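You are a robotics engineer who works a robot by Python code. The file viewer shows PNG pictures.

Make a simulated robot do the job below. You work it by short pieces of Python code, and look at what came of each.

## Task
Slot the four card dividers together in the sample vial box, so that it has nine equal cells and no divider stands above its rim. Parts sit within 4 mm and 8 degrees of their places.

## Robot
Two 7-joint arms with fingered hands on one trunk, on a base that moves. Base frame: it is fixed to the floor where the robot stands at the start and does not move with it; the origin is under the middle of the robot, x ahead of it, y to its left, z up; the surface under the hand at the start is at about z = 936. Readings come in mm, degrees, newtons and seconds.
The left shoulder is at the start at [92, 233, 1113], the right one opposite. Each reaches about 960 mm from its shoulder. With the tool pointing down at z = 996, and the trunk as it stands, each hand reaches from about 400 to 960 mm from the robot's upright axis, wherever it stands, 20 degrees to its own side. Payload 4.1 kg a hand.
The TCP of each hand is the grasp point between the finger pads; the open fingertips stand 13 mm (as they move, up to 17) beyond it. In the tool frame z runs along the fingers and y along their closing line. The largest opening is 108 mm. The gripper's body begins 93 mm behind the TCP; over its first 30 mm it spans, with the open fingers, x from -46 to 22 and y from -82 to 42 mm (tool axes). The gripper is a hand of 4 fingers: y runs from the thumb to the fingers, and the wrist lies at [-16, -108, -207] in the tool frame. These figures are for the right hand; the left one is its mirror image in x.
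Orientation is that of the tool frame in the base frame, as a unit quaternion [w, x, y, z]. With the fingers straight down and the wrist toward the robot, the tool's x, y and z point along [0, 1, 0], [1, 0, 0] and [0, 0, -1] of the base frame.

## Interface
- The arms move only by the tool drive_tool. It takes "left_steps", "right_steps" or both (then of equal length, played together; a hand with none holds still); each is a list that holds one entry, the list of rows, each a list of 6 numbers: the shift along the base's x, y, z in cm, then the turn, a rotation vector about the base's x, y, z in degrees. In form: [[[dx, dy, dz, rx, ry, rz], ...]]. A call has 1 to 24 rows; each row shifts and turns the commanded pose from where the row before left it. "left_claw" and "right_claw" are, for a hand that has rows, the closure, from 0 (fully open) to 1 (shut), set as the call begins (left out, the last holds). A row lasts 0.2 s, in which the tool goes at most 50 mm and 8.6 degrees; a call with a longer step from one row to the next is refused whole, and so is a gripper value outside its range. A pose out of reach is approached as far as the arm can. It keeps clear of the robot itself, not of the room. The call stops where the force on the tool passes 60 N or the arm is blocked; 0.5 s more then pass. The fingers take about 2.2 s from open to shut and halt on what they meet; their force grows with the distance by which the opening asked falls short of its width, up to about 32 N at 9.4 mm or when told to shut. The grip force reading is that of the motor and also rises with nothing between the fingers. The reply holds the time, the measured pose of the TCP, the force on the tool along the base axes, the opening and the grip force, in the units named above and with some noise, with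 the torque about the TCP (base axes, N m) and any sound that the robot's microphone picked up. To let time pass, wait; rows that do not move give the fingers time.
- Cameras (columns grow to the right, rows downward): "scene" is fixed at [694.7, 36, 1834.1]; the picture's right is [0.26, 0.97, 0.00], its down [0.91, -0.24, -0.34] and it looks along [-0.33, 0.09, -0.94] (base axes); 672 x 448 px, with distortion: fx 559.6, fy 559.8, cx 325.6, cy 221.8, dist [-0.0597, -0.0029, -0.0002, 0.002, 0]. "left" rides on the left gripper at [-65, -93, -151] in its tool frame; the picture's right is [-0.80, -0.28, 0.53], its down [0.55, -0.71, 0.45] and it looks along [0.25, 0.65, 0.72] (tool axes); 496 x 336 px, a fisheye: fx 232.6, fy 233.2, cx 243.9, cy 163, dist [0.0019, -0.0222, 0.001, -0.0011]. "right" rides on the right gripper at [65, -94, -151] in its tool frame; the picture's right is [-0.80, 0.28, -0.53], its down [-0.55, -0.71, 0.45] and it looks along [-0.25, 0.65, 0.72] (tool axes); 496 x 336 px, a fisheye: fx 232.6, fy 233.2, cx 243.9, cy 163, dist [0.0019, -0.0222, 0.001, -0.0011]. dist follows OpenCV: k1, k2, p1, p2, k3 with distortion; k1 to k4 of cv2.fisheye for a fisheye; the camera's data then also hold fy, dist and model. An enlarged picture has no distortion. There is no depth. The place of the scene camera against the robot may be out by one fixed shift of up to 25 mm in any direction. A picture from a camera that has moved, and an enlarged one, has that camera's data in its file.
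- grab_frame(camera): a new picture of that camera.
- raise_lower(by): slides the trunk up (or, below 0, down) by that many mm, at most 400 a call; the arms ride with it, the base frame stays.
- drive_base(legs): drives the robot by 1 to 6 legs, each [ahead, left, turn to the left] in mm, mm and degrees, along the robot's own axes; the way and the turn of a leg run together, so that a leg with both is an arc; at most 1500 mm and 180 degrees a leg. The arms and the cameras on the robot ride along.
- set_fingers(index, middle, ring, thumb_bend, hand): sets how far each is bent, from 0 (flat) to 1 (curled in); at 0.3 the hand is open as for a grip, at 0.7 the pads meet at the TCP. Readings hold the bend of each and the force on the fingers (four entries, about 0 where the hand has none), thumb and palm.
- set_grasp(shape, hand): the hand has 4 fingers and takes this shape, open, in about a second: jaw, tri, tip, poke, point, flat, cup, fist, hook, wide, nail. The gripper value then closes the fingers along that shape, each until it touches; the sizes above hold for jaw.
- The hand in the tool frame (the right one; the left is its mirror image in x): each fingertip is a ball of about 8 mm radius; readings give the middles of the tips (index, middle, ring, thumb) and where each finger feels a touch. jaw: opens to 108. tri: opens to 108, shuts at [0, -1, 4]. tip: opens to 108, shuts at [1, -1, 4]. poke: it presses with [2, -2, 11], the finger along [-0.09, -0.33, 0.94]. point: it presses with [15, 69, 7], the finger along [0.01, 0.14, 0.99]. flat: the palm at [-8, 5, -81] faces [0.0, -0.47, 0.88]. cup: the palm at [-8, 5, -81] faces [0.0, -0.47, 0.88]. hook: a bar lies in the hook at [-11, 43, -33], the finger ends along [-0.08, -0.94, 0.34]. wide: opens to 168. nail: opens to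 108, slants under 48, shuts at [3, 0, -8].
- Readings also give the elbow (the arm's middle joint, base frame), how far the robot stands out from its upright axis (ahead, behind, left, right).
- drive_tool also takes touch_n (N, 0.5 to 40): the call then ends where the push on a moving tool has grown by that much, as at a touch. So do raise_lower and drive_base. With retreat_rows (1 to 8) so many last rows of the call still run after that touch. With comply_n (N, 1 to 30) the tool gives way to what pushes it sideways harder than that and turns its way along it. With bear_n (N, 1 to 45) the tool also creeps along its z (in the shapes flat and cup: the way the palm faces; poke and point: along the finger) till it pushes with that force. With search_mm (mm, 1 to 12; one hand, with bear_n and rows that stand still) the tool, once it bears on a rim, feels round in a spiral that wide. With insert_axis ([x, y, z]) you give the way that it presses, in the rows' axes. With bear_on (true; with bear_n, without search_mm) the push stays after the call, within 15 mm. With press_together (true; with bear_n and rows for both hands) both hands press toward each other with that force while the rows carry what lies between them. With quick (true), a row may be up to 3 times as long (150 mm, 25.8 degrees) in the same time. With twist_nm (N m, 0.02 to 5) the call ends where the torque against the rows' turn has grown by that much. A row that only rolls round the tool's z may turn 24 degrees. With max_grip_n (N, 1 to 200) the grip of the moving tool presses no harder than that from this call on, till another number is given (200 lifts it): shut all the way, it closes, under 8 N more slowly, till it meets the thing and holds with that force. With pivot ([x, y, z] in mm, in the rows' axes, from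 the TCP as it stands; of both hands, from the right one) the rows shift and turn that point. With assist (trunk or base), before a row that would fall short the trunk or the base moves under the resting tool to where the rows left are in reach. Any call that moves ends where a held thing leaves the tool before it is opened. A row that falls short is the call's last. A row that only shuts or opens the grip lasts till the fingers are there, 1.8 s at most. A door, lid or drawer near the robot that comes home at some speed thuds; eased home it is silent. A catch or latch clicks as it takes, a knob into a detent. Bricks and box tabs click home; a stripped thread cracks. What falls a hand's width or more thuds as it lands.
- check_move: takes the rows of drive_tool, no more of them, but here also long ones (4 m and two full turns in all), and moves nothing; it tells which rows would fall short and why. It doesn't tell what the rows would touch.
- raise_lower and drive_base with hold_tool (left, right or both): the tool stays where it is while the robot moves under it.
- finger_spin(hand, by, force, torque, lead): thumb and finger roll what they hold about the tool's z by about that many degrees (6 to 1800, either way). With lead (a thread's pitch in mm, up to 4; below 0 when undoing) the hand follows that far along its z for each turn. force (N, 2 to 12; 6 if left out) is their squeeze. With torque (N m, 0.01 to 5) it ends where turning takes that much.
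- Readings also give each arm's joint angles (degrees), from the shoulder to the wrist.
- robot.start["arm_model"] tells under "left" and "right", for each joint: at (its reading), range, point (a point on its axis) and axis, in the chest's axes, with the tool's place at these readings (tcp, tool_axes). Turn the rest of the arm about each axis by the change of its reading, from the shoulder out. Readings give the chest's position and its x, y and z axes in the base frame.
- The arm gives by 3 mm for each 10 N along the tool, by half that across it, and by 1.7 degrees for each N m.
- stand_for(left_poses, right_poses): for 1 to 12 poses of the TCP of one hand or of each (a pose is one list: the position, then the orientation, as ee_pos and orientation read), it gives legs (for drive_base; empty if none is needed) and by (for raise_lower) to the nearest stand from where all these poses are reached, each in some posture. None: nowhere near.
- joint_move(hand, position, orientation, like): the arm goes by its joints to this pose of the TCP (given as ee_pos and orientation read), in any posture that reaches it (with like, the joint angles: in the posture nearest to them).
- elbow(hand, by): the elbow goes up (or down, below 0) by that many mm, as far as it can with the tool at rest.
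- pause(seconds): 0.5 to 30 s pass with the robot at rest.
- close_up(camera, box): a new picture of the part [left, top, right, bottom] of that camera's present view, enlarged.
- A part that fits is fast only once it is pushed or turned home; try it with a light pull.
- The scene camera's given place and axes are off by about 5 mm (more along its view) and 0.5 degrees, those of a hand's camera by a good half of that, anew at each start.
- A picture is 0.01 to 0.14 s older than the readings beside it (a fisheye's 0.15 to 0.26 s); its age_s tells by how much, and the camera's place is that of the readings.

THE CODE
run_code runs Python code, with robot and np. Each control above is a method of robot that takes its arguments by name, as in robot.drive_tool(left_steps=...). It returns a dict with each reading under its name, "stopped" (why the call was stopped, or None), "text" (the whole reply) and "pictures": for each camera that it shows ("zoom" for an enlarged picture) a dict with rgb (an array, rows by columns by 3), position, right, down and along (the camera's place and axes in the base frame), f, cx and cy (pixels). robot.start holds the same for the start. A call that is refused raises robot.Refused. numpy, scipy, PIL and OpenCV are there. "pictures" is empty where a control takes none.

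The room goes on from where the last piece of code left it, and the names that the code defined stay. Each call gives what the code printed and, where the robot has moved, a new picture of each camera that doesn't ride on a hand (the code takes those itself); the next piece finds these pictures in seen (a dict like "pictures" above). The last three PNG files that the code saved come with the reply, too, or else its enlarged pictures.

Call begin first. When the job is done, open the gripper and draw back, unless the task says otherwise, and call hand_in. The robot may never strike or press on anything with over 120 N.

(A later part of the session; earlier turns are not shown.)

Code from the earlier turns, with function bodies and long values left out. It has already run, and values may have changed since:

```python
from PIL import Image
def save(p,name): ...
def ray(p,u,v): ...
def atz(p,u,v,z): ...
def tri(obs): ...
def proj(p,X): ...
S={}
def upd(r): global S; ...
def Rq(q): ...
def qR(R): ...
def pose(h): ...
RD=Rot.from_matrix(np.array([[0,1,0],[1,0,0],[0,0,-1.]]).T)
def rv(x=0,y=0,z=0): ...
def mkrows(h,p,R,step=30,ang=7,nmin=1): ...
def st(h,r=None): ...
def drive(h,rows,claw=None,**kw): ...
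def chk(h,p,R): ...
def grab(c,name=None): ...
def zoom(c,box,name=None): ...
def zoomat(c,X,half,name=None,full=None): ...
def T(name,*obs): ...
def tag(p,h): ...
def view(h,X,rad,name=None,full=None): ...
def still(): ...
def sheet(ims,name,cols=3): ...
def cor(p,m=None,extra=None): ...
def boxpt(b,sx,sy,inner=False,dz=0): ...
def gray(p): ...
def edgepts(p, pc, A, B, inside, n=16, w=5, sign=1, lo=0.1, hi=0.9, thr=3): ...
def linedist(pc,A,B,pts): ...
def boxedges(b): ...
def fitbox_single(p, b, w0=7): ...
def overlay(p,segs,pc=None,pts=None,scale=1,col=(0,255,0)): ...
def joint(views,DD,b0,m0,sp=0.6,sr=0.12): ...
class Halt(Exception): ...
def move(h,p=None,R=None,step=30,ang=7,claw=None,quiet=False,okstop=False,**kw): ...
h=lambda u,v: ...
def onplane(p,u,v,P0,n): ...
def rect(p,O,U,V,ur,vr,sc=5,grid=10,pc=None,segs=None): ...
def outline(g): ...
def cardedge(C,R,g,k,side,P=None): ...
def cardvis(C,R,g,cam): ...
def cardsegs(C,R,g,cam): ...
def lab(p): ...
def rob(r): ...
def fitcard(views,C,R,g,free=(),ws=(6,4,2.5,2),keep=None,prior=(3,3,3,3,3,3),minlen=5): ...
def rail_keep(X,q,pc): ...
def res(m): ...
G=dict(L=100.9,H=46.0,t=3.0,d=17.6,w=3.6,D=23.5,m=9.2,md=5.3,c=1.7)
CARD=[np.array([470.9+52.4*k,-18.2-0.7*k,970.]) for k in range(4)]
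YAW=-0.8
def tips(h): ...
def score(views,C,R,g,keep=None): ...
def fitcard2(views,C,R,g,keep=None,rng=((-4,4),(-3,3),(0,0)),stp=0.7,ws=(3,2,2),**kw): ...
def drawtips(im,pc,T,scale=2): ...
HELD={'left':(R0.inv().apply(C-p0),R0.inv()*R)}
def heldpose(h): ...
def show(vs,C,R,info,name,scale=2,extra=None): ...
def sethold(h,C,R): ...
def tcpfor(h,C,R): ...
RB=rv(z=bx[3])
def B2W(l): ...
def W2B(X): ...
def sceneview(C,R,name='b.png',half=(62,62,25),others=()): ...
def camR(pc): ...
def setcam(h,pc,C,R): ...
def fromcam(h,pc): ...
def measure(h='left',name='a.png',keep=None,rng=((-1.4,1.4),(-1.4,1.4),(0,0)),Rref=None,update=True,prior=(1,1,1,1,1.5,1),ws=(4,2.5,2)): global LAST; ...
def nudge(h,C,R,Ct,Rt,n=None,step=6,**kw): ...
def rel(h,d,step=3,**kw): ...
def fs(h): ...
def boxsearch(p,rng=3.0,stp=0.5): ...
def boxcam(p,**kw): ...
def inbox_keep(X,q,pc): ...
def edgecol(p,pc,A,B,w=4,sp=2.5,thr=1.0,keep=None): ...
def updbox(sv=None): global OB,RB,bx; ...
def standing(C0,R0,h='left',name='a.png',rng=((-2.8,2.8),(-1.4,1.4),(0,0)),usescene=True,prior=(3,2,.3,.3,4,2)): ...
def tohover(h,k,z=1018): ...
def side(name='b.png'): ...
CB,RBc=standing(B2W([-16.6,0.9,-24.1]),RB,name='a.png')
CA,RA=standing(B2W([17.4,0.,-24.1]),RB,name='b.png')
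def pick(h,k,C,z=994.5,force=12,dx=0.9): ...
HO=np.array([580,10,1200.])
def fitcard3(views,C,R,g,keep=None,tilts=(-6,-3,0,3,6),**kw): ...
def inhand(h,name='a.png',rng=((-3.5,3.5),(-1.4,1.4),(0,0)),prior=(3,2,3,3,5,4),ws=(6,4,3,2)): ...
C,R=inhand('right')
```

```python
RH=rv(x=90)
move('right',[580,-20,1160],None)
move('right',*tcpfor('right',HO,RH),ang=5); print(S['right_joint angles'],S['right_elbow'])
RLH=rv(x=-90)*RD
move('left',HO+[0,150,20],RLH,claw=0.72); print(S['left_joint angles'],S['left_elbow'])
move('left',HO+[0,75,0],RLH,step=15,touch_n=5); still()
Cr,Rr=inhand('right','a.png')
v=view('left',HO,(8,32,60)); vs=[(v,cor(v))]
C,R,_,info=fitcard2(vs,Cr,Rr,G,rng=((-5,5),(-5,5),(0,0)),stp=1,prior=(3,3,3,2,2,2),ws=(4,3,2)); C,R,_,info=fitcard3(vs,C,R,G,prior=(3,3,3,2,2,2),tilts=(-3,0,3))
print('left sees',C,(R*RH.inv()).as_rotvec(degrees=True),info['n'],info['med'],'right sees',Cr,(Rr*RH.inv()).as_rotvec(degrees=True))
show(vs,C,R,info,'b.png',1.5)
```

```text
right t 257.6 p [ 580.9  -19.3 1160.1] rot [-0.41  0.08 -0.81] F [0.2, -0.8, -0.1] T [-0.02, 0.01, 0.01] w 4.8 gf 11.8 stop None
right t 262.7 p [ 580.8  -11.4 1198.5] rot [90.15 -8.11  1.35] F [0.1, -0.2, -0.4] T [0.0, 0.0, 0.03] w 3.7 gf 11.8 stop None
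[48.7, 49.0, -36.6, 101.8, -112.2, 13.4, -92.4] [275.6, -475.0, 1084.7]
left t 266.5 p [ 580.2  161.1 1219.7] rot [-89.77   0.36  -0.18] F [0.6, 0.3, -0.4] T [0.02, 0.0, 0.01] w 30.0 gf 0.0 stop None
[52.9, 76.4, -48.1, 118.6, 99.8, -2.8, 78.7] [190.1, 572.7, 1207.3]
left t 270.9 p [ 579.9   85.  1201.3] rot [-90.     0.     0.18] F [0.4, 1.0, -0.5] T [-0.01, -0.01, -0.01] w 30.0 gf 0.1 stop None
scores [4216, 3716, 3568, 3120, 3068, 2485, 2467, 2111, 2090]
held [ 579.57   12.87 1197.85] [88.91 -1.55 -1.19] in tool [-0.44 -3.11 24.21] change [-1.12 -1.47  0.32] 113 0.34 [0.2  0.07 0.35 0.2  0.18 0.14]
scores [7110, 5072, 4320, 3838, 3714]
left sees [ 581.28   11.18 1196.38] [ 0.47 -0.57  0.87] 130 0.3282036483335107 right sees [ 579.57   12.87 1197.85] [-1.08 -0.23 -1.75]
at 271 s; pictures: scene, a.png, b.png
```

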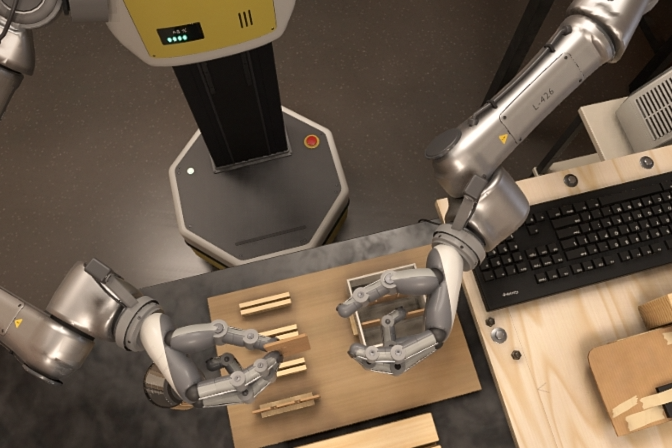

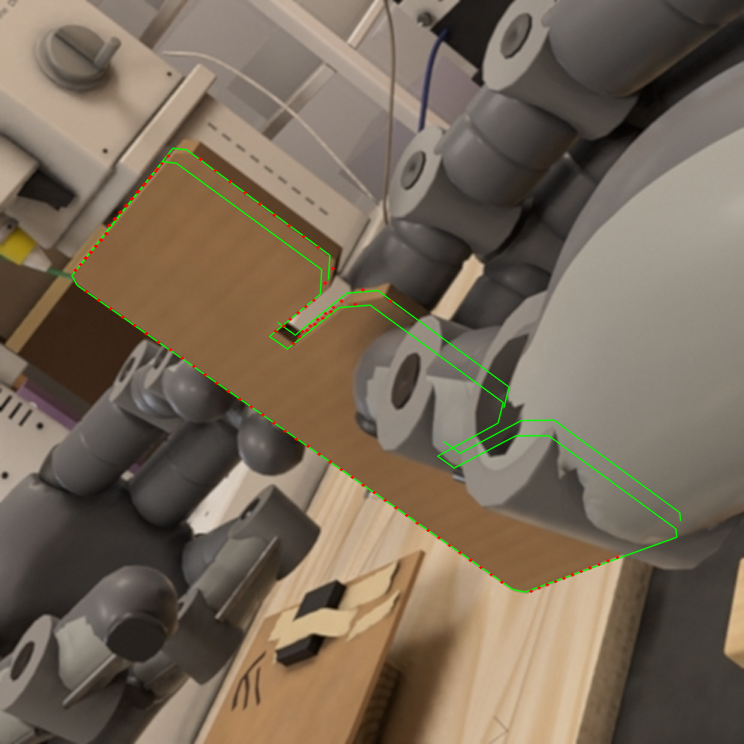

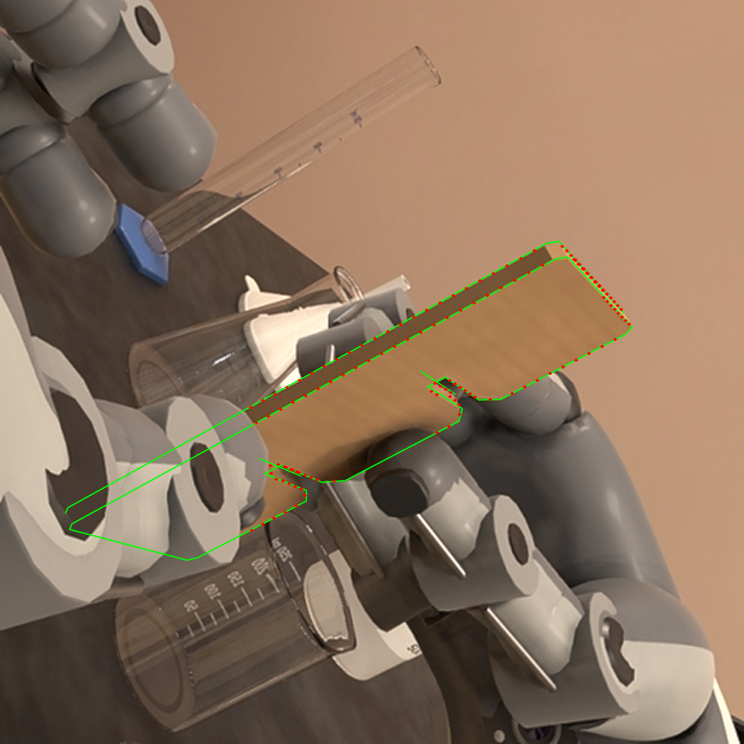

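```python
def seecard(h,C0,R0,name='b.png',rng=((-3,3),(-3,3),(0,0))):
    v=view(h,C0,np.abs(R0.as_matrix())@[8,56,28]); vs=[(v,cor(v))]
    C,R,_,info=fitcard2(vs,C0,R0,G,rng=rng,stp=1,prior=(3,3,3,2,2,2),ws=(4,3,2)); C,R,_,info=fitcard3(vs,C,R,G,prior=(3,3,3,2,2,2),tilts=(-3,0,3))
    p,Rt=pose(h); print(h,'sees',C,(R*RH.inv()).as_rotvec(degrees=True),'in tool',Rt.inv().apply(C-p),info['n'],round(info['med'],2))
    Image.fromarray(drawtips(overlay(v,cardsegs(C,R,G,v['position']),cor(v),info['pts'][0],1.5),cor(v),tips(h)[[0,1,3]],1.5)).save(name)
    return C,R,v
p,_=pose('left')
r=rel('left',np.array([C[0]+0.9,52,C[2]-0.3])-p,step=6,touch_n=2); print(r['stopped']); still(); fs('left')
C,R,v=seecard('left',C,R,'a.png')
p,_=pose('left')
r=rel('left',np.array([C[0]+0.9,C[1]+20.3,C[2]-0.3])-p,step=4,touch_n=2); print(r['stopped']); still(); fs('left'); fs('right')
C,R,v=seecard('left',C,R,'b.png')
zz=view('scene',C+[23,3,30],(45,45,25),'c.png')
```

```text
None
 t 273.8 p [583.0, 51.6, 1194.9] F [0.16, 0.04, -0.11] [-0.3, -0.2, -0.4] T [-0.01, 0.01, 0.0] fing [0.0, 0.0, 0.0, 0.0, 0.1, 0.1] w 30.0
scores [7398, 6210, 6097, 5967, 4916]
left sees [ 580.9     9.56 1198.88] [ 0.92 -1.06  0.34] in tool [-3.98 -2.19 42.03] 119 0.41
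None
 t 276.0 p [580.9, 29.1, 1198.4] F [-0.21, -0.16, 0.05] [0.2, -0.2, 0.0] T [-0.02, 0.03, -0.03] fing [0.0, 0.0, 0.0, 0.0, 0.0, 0.1] w 30.0
 t 276.0 p [580.8, -11.8, 1198.4] F [-0.09, 0.31, -0.34] [-0.4, 0.3, -0.2] T [0.01, -0.01, -0.02] fing [5.2, 5.1, 0.0, 0.0, 10.1, 0.0] w 3.5
scores [7908, 6603, 6451, 6240, 5718]
left sees [ 580.4    10.52 1196.34] [ 0.32 -1.38  0.24] in tool [ 2.06 -0.53 18.58] 118 0.35
at 276 s; pictures: scene, a.png, b.png, c.png
```

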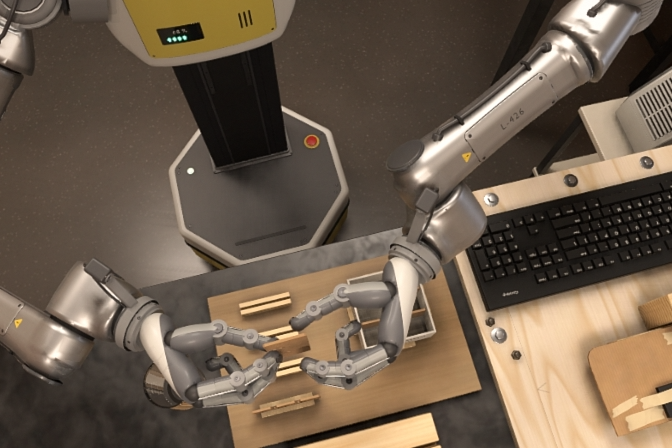

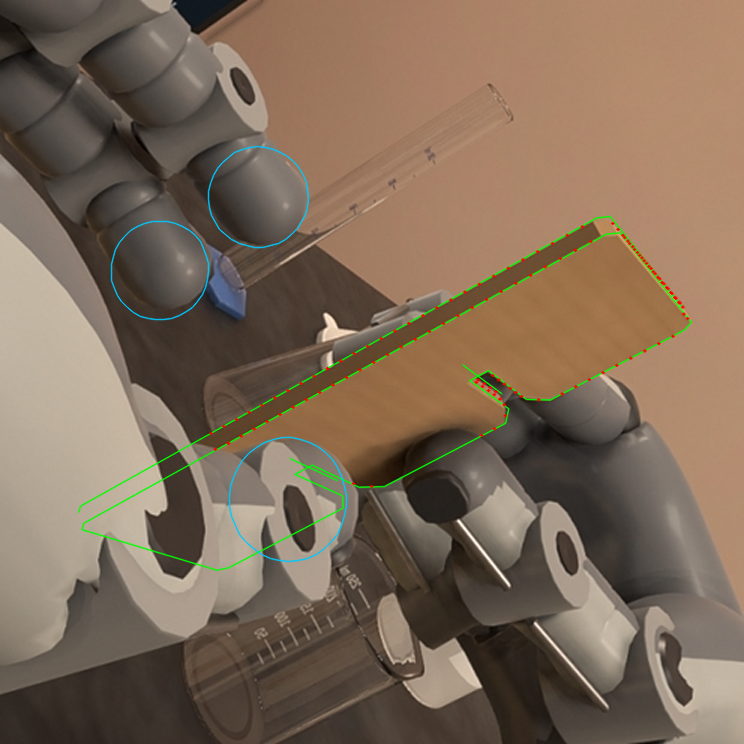

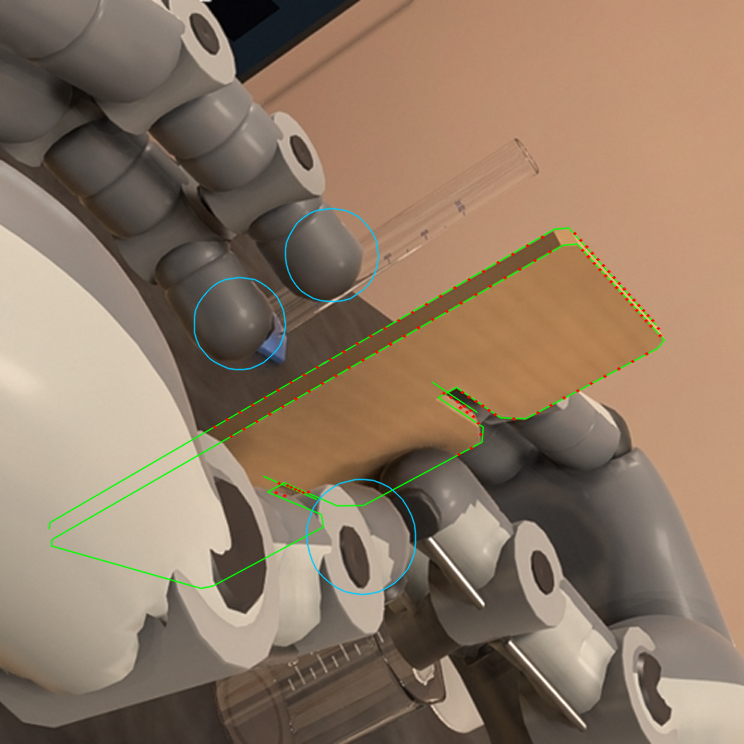

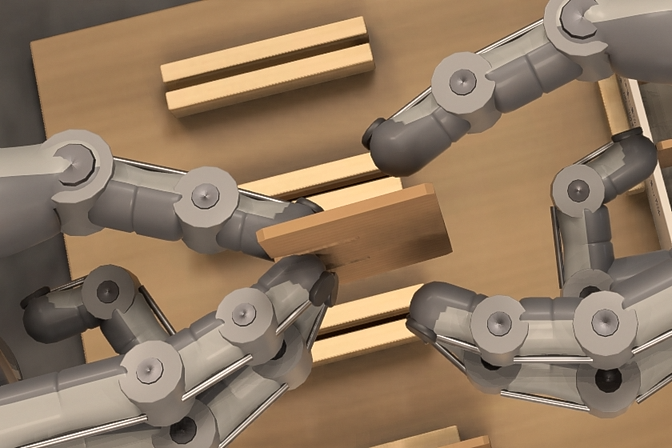

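```python
rel('left',[0.2,1.5,-2.0],step=1.5)
drive('left',[[0]*6]*3,0.9); drive('left',[[0]*6]*6,1.0,max_grip_n=12); still(); fs('left'); fs('right'); print(S['left_fingertips'],S.get('left_touch'))
if not (S['left_finger forces'][4]>6 and S['left_finger forces'][0]>1 and S['left_finger forces'][1]>1): raise Halt('left grip weak')
C,R,v=seecard('left',C,R,'a.png'); setcam('left',cor(v),C,R)
```

```text
t 281.2 p [581.5, 30.2, 1197.7] F [0.17, -0.44, 0.28] [-0.3, 0.1, 0.3] T [-0.03, 0.0, 0.0] fing [5.1, 5.3, 0.0, 0.1, 9.8, 0.0] w 1.2
 t 281.2 p [580.8, -11.7, 1198.4] F [-0.23, 0.32, 0.1] [0.3, -0.3, -0.3] T [-0.02, 0.0, -0.05] fing [5.3, 5.0, 0.0, 0.0, 10.6, 0.0] w 2.0
[[-9.5, 6.1, 3.9], [10.1, 6.5, 4.3], [26.9, -5.1, -70.3], [-0.8, -6.9, 3.0]] [[-9.1, 1.4, 3.9], [9.7, 0.9, 4.4], None, [-1.1, -1.6, 3.2]]
scores [7255, 5931, 5828, 5595, 5526]
left sees [ 580.53   11.41 1197.86] [ 1.44  0.23 -0.71] in tool [-0.16 -1.   18.79] 102 0.46
at 281 s; pictures: scene, a.png
```

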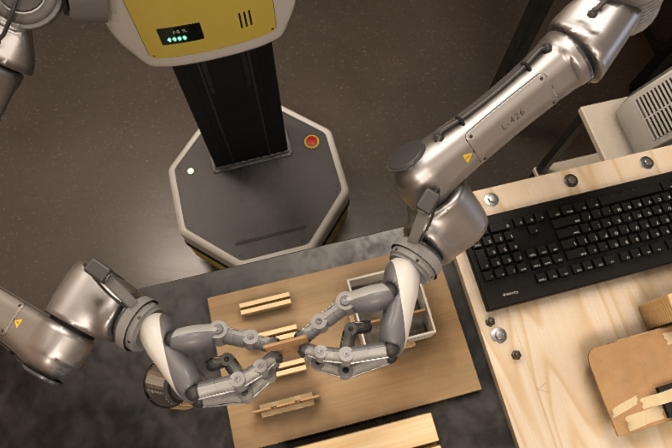

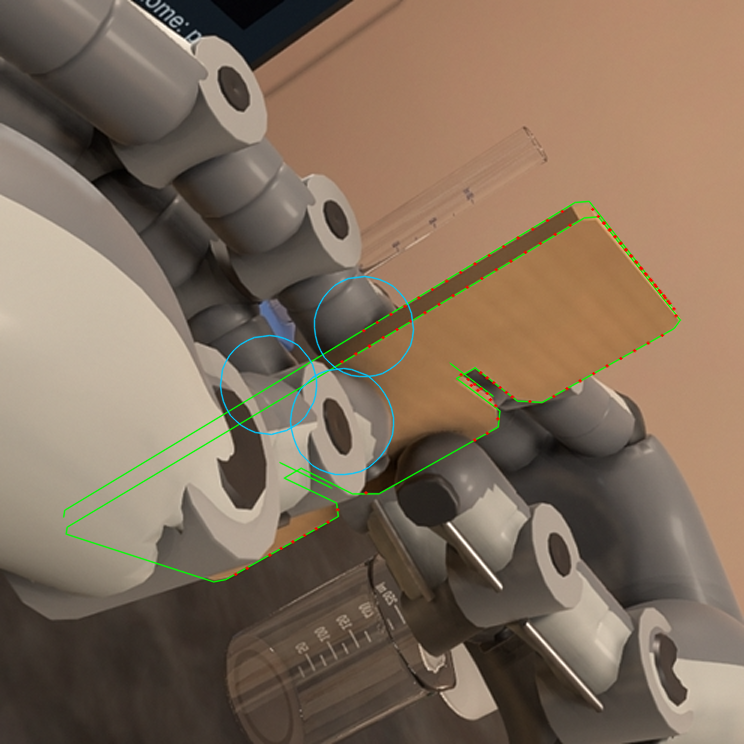

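```python
r=drive('right',[[0]*6]*5,0.8); print(r['stopped']); fs('left'); fs('right')
r=rel('right',[0,-35,0],step=6,touch_n=3); print(r['stopped']); fs('left'); fs('right')
chk('right',[600,-120,1250],rv(x=40)*RD)
move('right',[600,-120,1250],rv(x=40)*RD); print(S['right_joint angles'],S['right_elbow'])
still()
C,R=inhand('left','a.png')
RU=rv(z=-90)*rv(x=180)   # slots down, length along x
pt,Rt=tcpfor('left',B2W([0,17.6,110]),RB*RU); print(pt,(Rt*RD.inv()).as_rotvec(degrees=True))
chk('left',pt,Rt)
chk('left',[570,120,1200],RD)
```

```text
None
 t 283.7 p [581.4, 30.2, 1197.6] F [0.24, -0.12, 0.07] [-0.5, 0.1, 0.1] T [0.02, -0.04, 0.01] fing [5.3, 4.9, 0.0, 0.0, 10.3, 0.0] w 1.6
 t 283.7 p [580.8, -11.8, 1198.4] F [-0.23, 0.24, 0.0] [-0.3, -0.4, 0.4] T [0.0, -0.04, -0.03] fing [0.0, 0.1, 0.0, 0.1, 0.1, 0.0] w 21.3
None
 t 286.3 p [581.4, 30.0, 1197.7] F [0.24, -0.12, 0.07] [-0.7, 0.3, 0.3] T [-0.03, 0.02, 0.04] fing [5.1, 4.5, 0.0, 0.0, 9.8, 0.0] w 1.4
 t 286.3 p [580.4, -46.3, 1199.8] F [-0.23, 0.24, 0.0] [0.9, 0.8, 0.2] T [-0.02, 0.0, 0.02] fing [0.0, 0.0, 0.0, 0.1, 0.0, 0.0] w 21.3
right hand would fall short: row 3 (row 3: joint 3, 5 at its end (1 is at the shoulder); short by 3.0 mm and 2.0 degrees; another posture of the arm reaches the last pose; with assist the robot looks for a place from which the rows are in reach)
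right fingertips at the last pose, as now bent (base frame): [[617.0, -109.0, 1251.0], [617.0, -124.0, 1240.0], [591.0, -179.0, 1278.0], [580.0, -118.0, 1246.0]]
right t 289.1 p [ 599.  -114.9 1246.5] rot [41.77 -0.33  0.25] F [0.0, 0.0, -0.6] T [0.03, -0.02, -0.02] w 21.3 gf 0.0 stop None
Traceback (most recent call last):
  File "code55", line 5, in <module>
    move('right',[600,-120,1250],rv(x=40)*RD); print(S['right_joint angles'],S['right_elbow'])
    ~~~~^^^^^^^^^^^^^^^^^^^^^^^^^^^^^^^^^^^^^
  File "code22", line 13, in move
    raise Halt([l for l in r['text'].split('\n') if 'reach' in l or 'short by' in l])
Halt: ['right hand out of reach, approached as far as the arm can: row 8 (row 8: joint 3, 5 at its end (1 is at the shoulder); short by 3.0 mm and 2.0 degrees)']
at 289 s; pictures: scene
```

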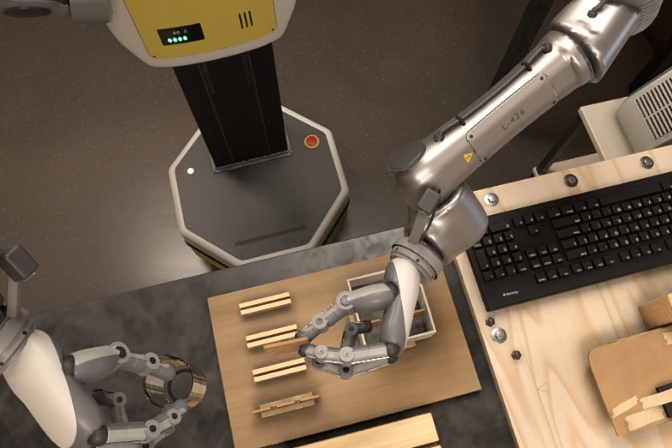

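```python
print(S['right_joint angles'],S['right_elbow'],S['left_joint angles'],S['left_elbow'])
def safe(h,p,R,**kw):
    r=robot.check_move(**{h+'_steps':[mkrows(h,p,R,step=60,ang=12)]})
    if 'every row is in reach' not in r['text']: raise Halt(r['text'])
    return move(h,p,R,**kw)
safe('left',[590,160,1220],None,step=20); print(S['left_joint angles'],S['left_elbow'])
r=upd(robot.joint_move(hand='right',position=[560,-200,1260],orientation=qR(RD),like=[90,65,-50,99,-95,90,-130])); st('right'); print(S['right_joint angles'],S['right_elbow'])
still()
C,R=inhand('left','a.png')
RU=rv(z=-90)*rv(x=180)   # slots down, length along x
pt,Rt=tcpfor('left',B2W([0,17.6,130]),RB*RU); print(pt,(Rt*RD.inv()).as_rotvec(degrees=True))
chk('left',pt,Rt)
chk('left',[570,160,1200],RD)
```

```text
[146.6, 51.5, -147.2, 98.3, -163.1, -15.3, 0.5] [200.6, -342.2, 1558.3] [90.3, 66.9, -90.6, 119.0, 140.7, 22.5, 47.7] [285.5, 491.5, 1315.8]
left t 291.3 p [ 590.1  162.7 1218.9] rot [-90.46   0.    -0.18] F [0.3, -0.1, -0.2] T [-0.03, 0.03, -0.03] w 0.9 gf 11.8 stop None
[47.2, 71.6, -40.3, 116.6, 96.1, -7.3, 79.0] [196.0, 567.5, 1172.5]
right t 294.3 p [ 559.6 -199.4 1261.2] rot [ 0.   -0.16  0.16] F [-0.2, 0.1, -0.3] T [0.0, 0.0, -0.03] w 21.4 gf 0.1 stop None
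[92.4, 65.3, -52.7, 92.9, -102.0, 91.0, -133.4] [282.3, -479.8, 1347.9]
scores [10596, 9111, 8735, 8723, 8705, 8685, 6859, 5475, 4782]
held [ 587.4   142.6  1218.87] [91.56 -2.85 -7.08] in tool [ 1.39 -3.9  19.59] change [ 0.67 -5.63 -2.64] 120 0.23 [0.27 0.06 0.41 0.23 0.18 0.17]
[ 528.94  181.05 1147.94] [ -6.7   -3.23 -93.66]
every row is in reach
left fingertips at the last pose, as now bent (base frame): [[518.0, 173.0, 1144.0], [536.0, 173.0, 1144.0], [558.0, 191.0, 1216.0], [527.0, 187.0, 1145.0]]
every row is in reach
left fingertips at the last pose, as now bent (base frame): [[576.0, 150.0, 1195.0], [575.0, 168.0, 1195.0], [563.0, 186.0, 1270.0], [561.0, 158.0, 1197.0]]
at 295 s; pictures: scene, a.png
```

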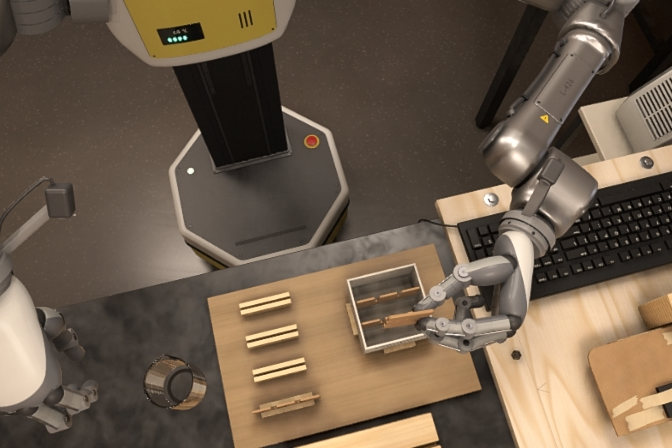

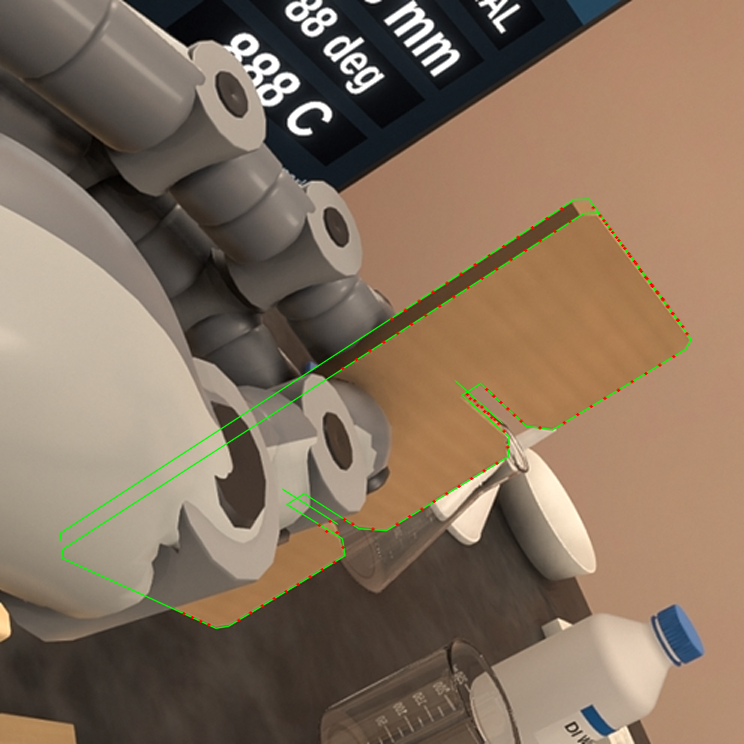

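```python
RT=rv(z=-0.8)*RB*RU
safe('left',*tcpfor('left',B2W([0,-17.2,150]),RT),ang=5,step=20); print(S['left_joint angles'],S['left_elbow'])
safe('left',*tcpfor('left',B2W([0,-17.2,55]),RT),step=15); print(S['left_joint angles']); still()
C,R=measure(Rref=RB*RU); sv,pc=sceneview(C,R,others=[(CA,RA),(CB,RBc)])
```

```text
left t 300.2 p [ 528.   144.6 1166.2] rot [ -6.64  -3.37 -94.47] F [-0.2, 0.8, 0.6] T [0.02, 0.03, -0.01] w 1.0 gf 11.6 stop None
[65.9, 49.3, -24.6, 99.3, 111.1, -92.5, -28.5] [323.5, 453.3, 1184.5]
left t 302.9 p [ 528.9  145.3 1073.8] rot [ -6.64  -3.37 -94.47] F [0.3, -0.3, 0.3] T [-0.02, 0.01, 0.02] w 1.7 gf 12.0 stop None
[56.5, 48.1, -26.9, 102.6, 105.3, -87.6, -33.5]
cam corr [ 0.06  0.81 -1.09  0.01  0.   -0.13] [21, 24, 24, 5, 22, 24, 24, 3] 0.23
card in box [ -2.98 -18.33  54.4 ] rot [-0.04  0.11 -1.23] | pred [ -3.15 -18.53  54.3 ] [ 0.1  -0.13 -0.79] 127 0.15 [0.23 0.06 0.35 0.21 0.16 0.16]
at 303 s; pictures: scene, a.png, b.png
```

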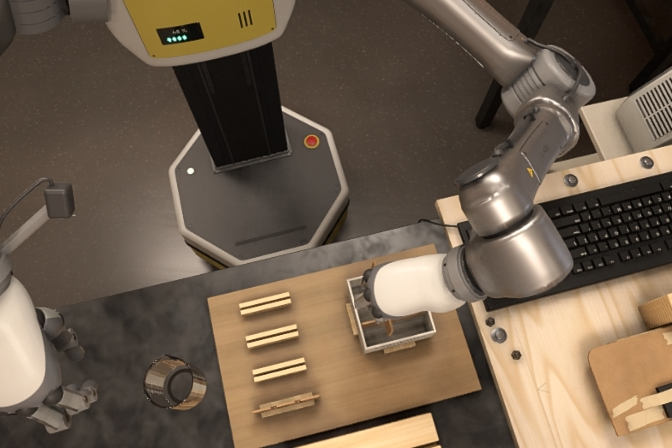

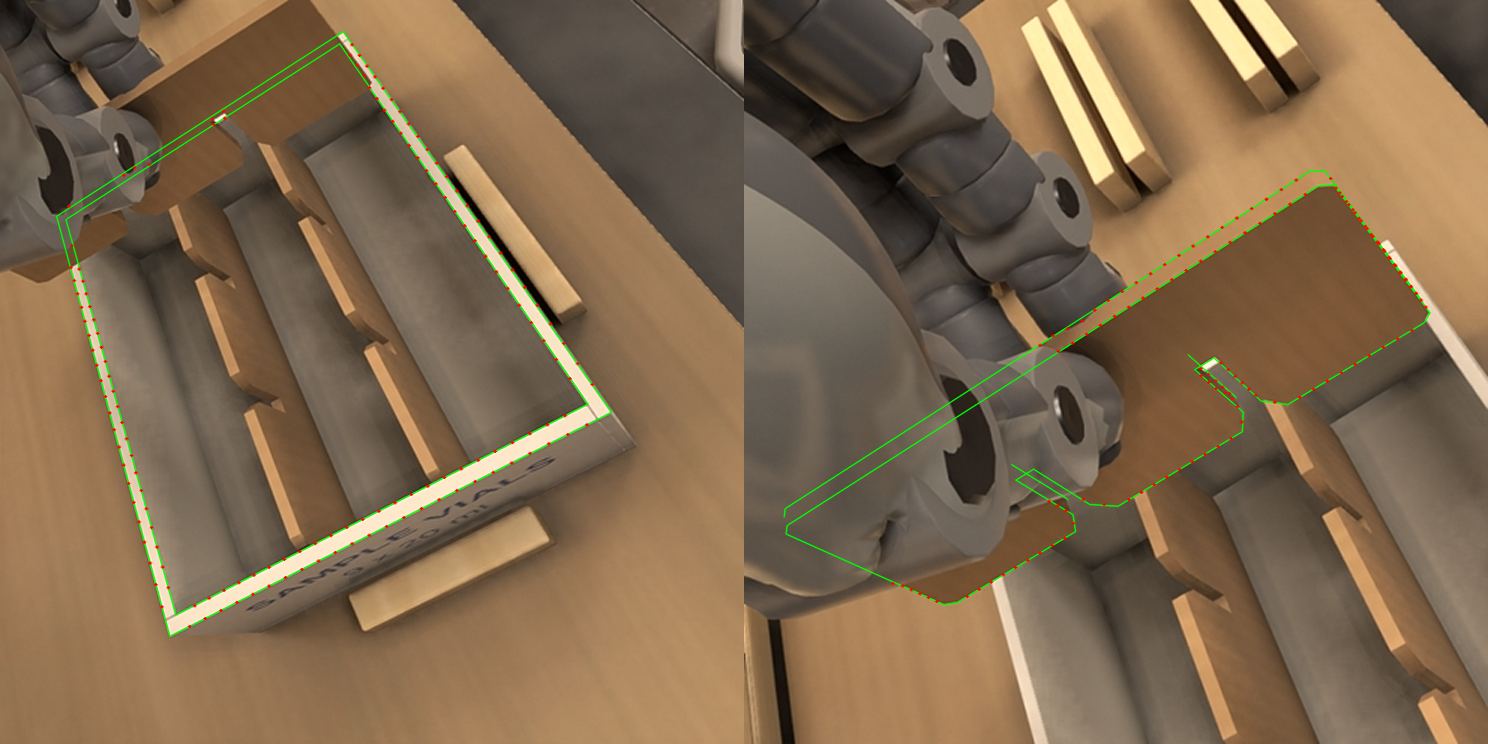

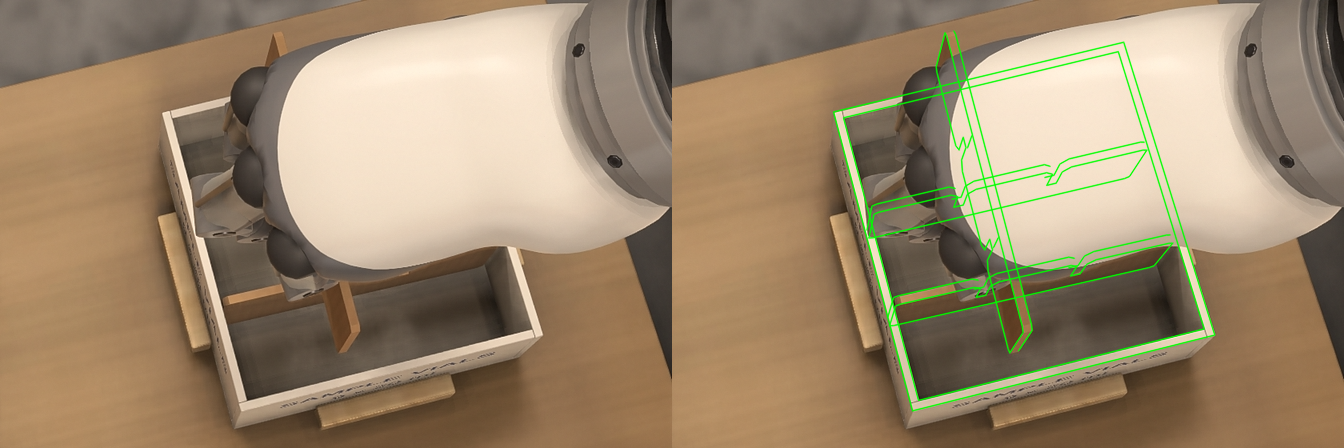

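```python
r=nudge('left',C,R,B2W([0,-17.2,33]),RT,step=4); still()
C,R=measure(Rref=RB*RU)
r=nudge('left',C,R,B2W([0,-17.2,26.5]),RT,step=1.5,touch_n=2); print(r['stopped']); still(); fs('left')
C,R=measure(Rref=RB*RU); sv,pc=sceneview(C,R,others=[(CA,RA),(CB,RBc)])
```

```text
cam corr [ 0.36  1.22 -2.    0.02  0.01  0.01] [19, 24, 24, 2, 18, 24, 24, 1] 0.04
card in box [ -0.33 -16.96  33.19] rot [-0.59  0.   -0.54] | pred [ -0.22 -16.71  33.3 ] [-0.06  0.15 -0.77] 129 0.13 [0.23 0.06 0.34 0.22 0.16 0.16]
None
 t 307.6 p [529.1, 147.0, 1045.7] F [0.58, 0.32, -0.43] [0.9, 0.1, 0.2] T [-0.01, 0.0, 0.0] fing [4.7, 4.0, 0.0, 0.1, 8.7, 0.1] w 0.6
cam corr [-1.56  0.27 -0.98  0.22 -0.1  -0.08] [18, 24, 24, 3, 18, 24, 24, 17] 0.1
card in box [ -0.31 -16.98  26.29] rot [ 0.58  0.63 -1.62] | pred [  0.05 -17.1   26.22] [ 0.16 -0.16 -0.99] 129 0.16 [0.25 0.06 0.38 0.24 0.16 0.17]
at 308 s; pictures: scene, a.png, b.png
```

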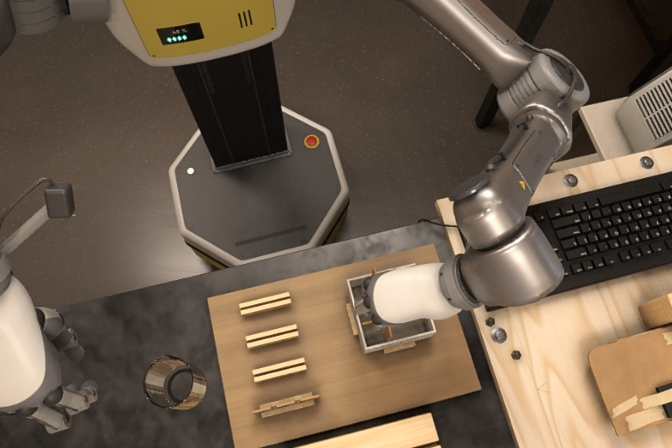

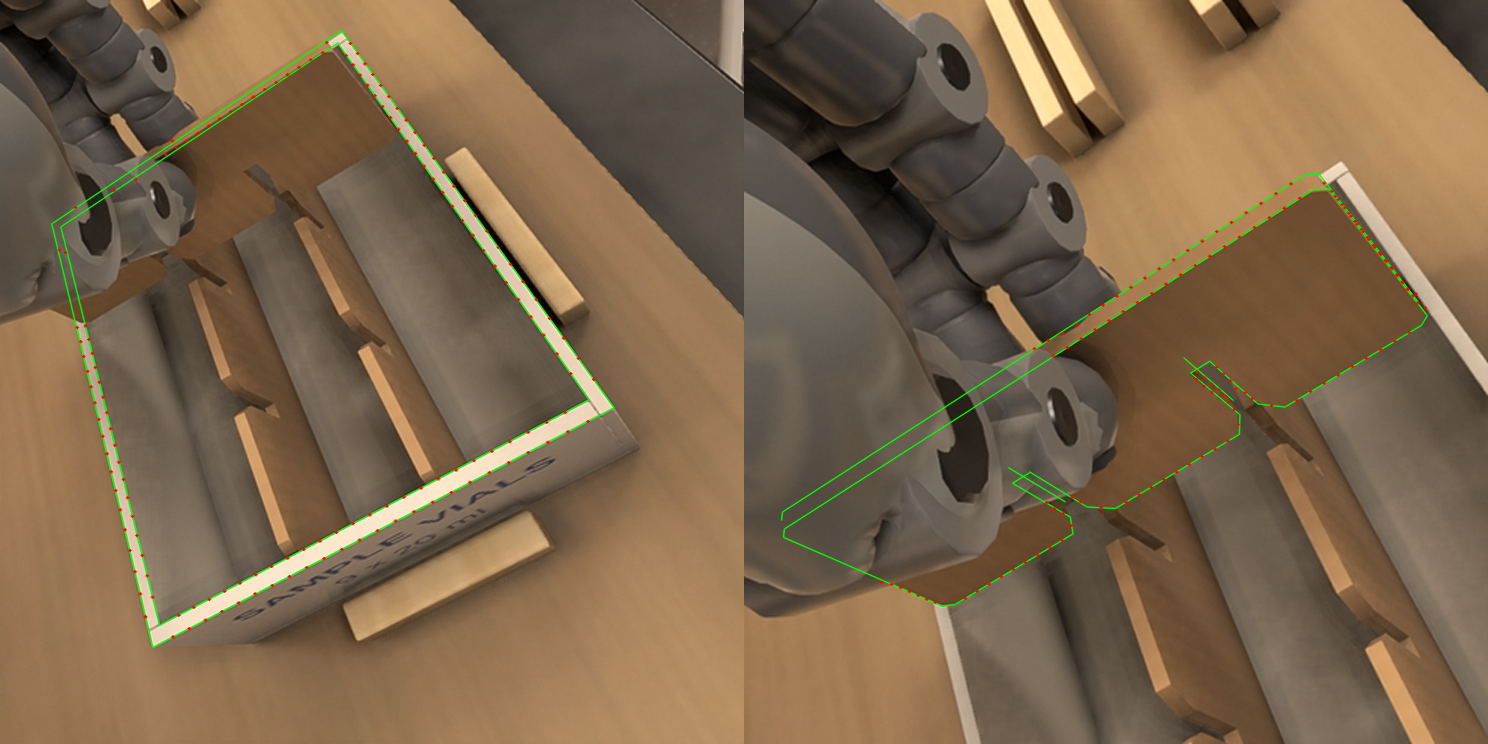

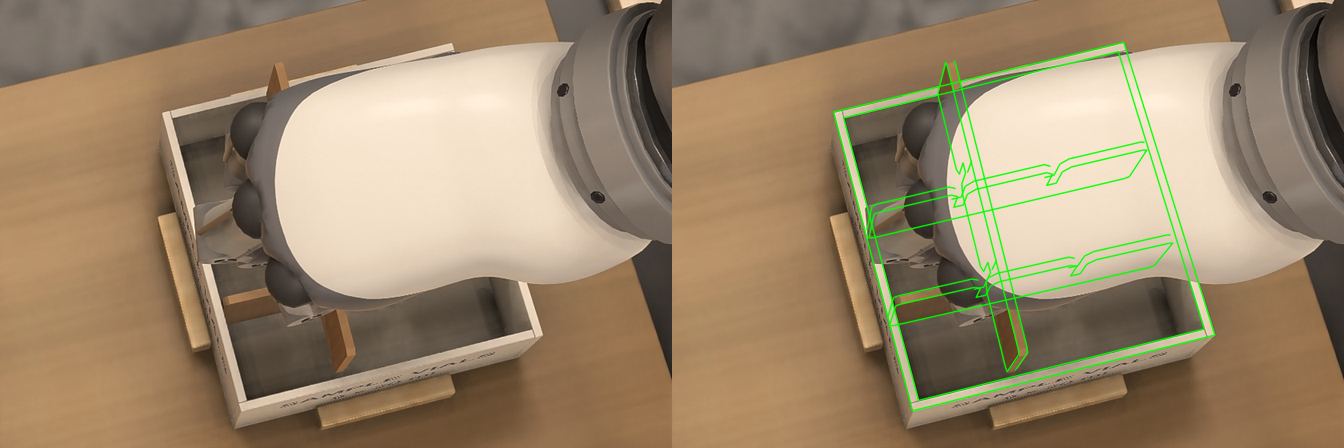

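```python
r=nudge('left',C,R,B2W([0.05,-17.2,11.5]),rv(z=-1.0)*RB*RU,step=1.0,touch_n=2); print(r['stopped']); still(); fs('left')
C,R=measure(Rref=RB*RU,keep=inbox_keep); sv,pc=sceneview(C,R,others=[(CA,RA),(CB,RBc)])
```

```text
None
 t 311.6 p [529.8, 146.8, 1031.9] F [0.39, -0.14, -0.01] [0.6, -0.4, -0.8] T [-0.01, 0.0, 0.03] fing [4.3, 4.9, 0.1, 0.0, 9.4, 0.0] w 0.0
cam corr [-0.11  1.52 -1.61  0.04  0.01 -0.11] [18, 24, 24, 13, 17, 24, 24, 14] 0.21
card in box [  0.02 -17.    11.73] rot [-0.46 -0.28 -0.5 ] | pred [ -0.12 -17.17  11.79] [-0.21  0.27 -0.86] 117 0.11 [0.25 0.07 0.37 0.25 0.16 0.18]
at 312 s; pictures: scene, a.png, b.png
```

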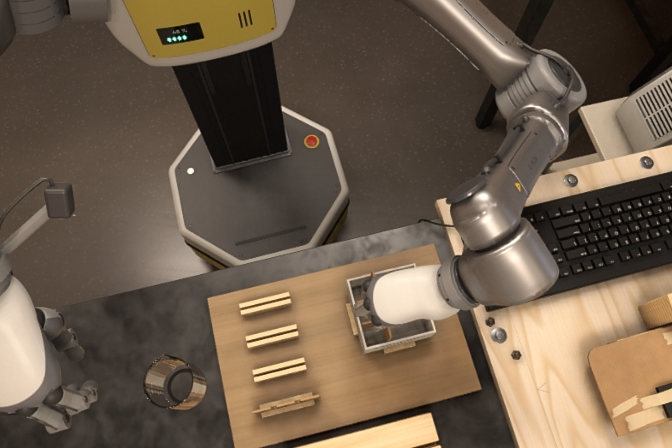

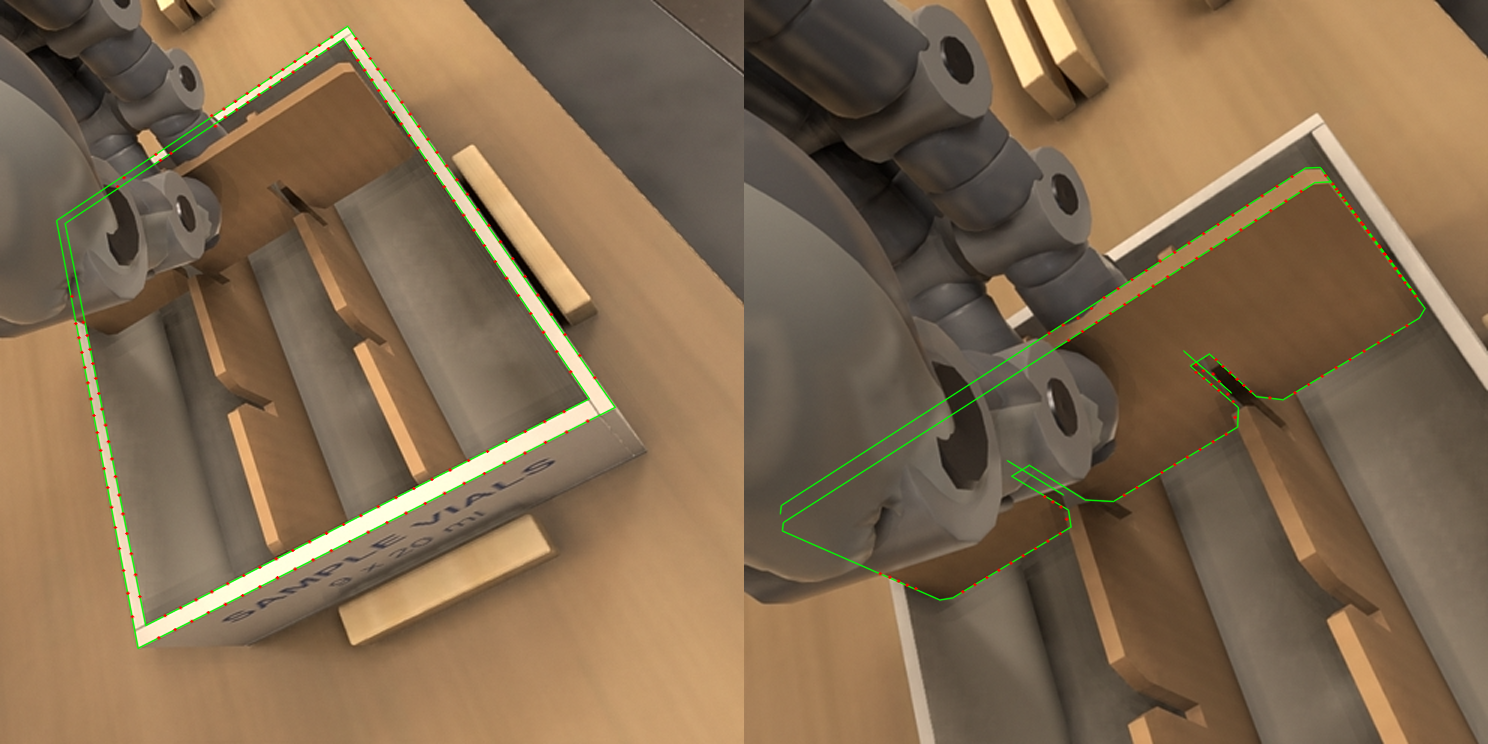

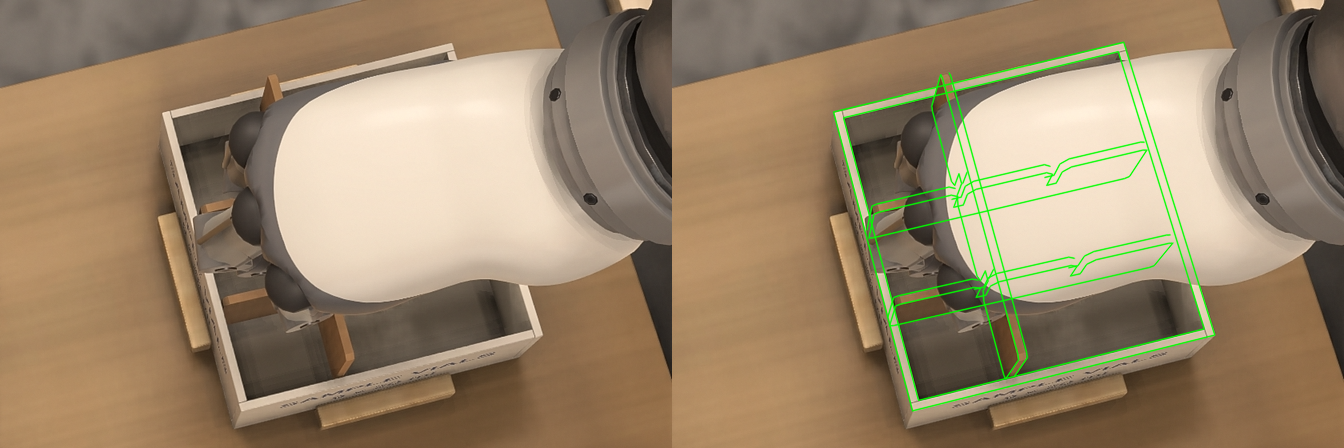

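```python
r=rel('left',[0,0,-20],step=1.0,touch_n=3); print(r['stopped']); still(); fs('left')
C,R=measure(Rref=RB*RU,keep=inbox_keep); sv,pc=sceneview(C,R,others=[(CA,RA),(CB,RBc)])
```

```text
None
 t 316.6 p [531.8, 145.2, 1011.1] F [0.06, 0.0, 0.07] [0.5, -0.5, 0.6] T [0.01, -0.01, 0.02] fing [5.0, 4.2, 0.0, 0.0, 9.2, 0.0] w 0.2
cam corr [-1.01  0.68 -0.84 -0.06  0.08 -0.1 ] [15, 24, 24, 14, 15, 24, 24, 14] 0.21
card in box [  0.22 -17.97  -8.37] rot [-0.55 -0.13 -0.89] | pred [  0.26 -18.1   -8.48] [-0.45 -0.32 -0.48] 83 0.12 [0.43 0.13 0.65 0.44 0.22 0.3 ]
at 317 s; pictures: scene, a.png, b.png
```

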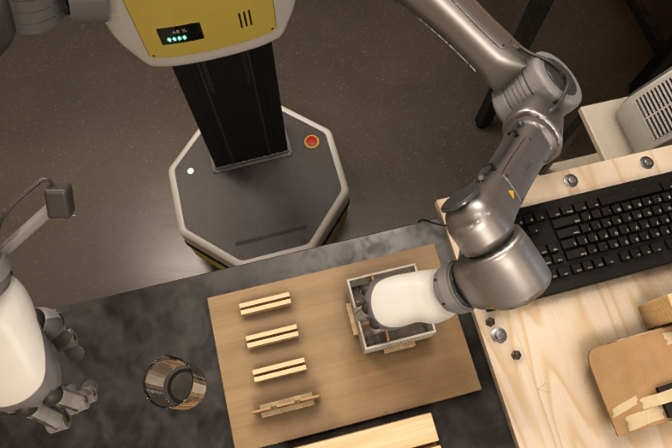

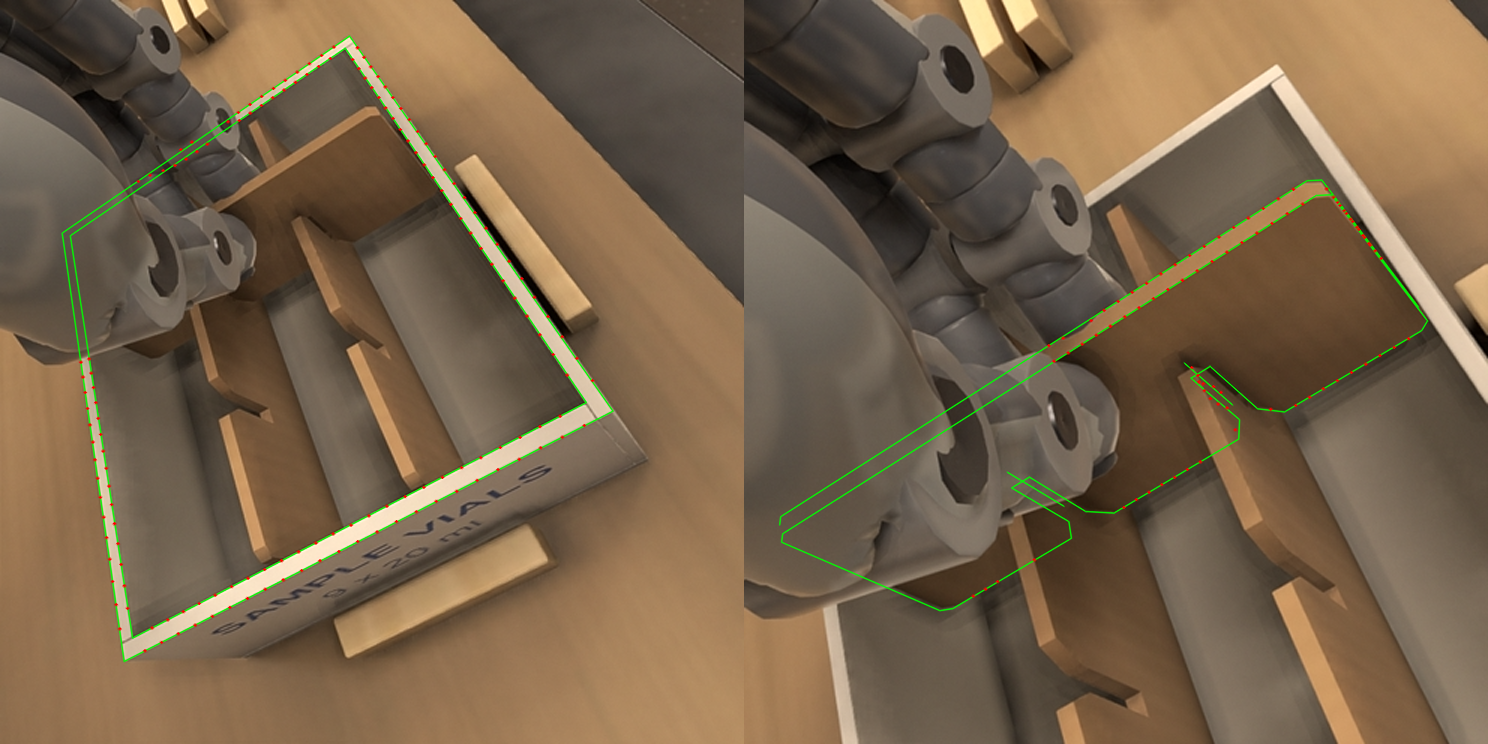

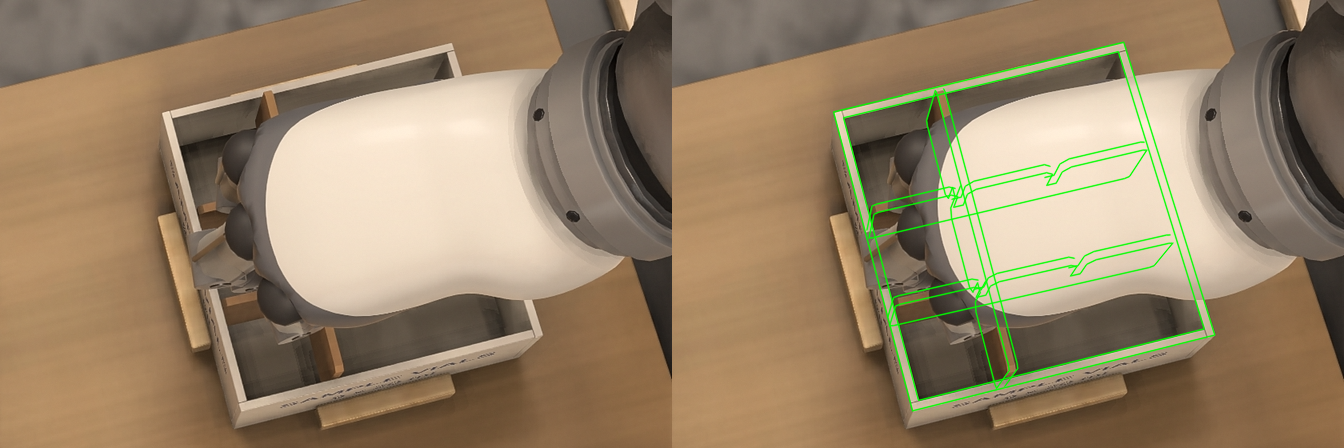

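```python
r=rel('left',[0,0.4,-2.5],step=0.5,touch_n=1.5); print(r['stopped']); still(); fs('left')
r=drive('left',[[0]*6]*4,1.0,max_grip_n=3); print(r['stopped'])
r=drive('left',[[0]*6]*5,0.92); print(r['stopped']); still(); fs('left'); print([l for l in r['text'].split('\n') if 'sound' in l or 'heard' in l])
rel('left',[0,0,45],step=5); still()
updbox()
vb=view('left',B2W([0,0,-5]),(58,58,8),'b.png')
CC,RC=standing(B2W([0,-17.5,-24.1]),RB*RU,name='a.png',prior=(3,2,6,2,4,2),rng=((-1.4,1.4),(-1.4,1.4),(-14,0)))
```

```text
None
 t 318.9 p [531.3, 147.0, 1008.8] F [0.15, 0.0, -0.07] [-0.1, -0.4, 0.6] T [0.03, 0.0, 0.0] fing [4.9, 4.0, 0.1, 0.1, 9.0, 0.0] w 1.1
None
None
 t 322.8 p [531.4, 147.1, 1008.9] F [0.1, -0.27, -0.06] [0.3, -0.2, 0.8] T [0.01, 0.0, -0.02] fing [0.0, 0.1, 0.0, 0.0, 0.1, 0.0] w 8.6
[]
box [529.55 165.21 998.    -1.01 108.8    2.92] 113 [24, 5, 20, 20, 24, 5, 9, 19]
cam corr [-0.66  1.6  -1.94  0.04  0.03 -0.03] [20, 24, 24, 18, 21, 24, 24, 18] 0.07
card in box [  0.52 -16.54 -20.62] rot [-0.88 -1.6  -1.35] 126 0.25 [0.19 0.1  0.39 0.47 0.14 0.26]
at 325 s; pictures: scene, b.png
```

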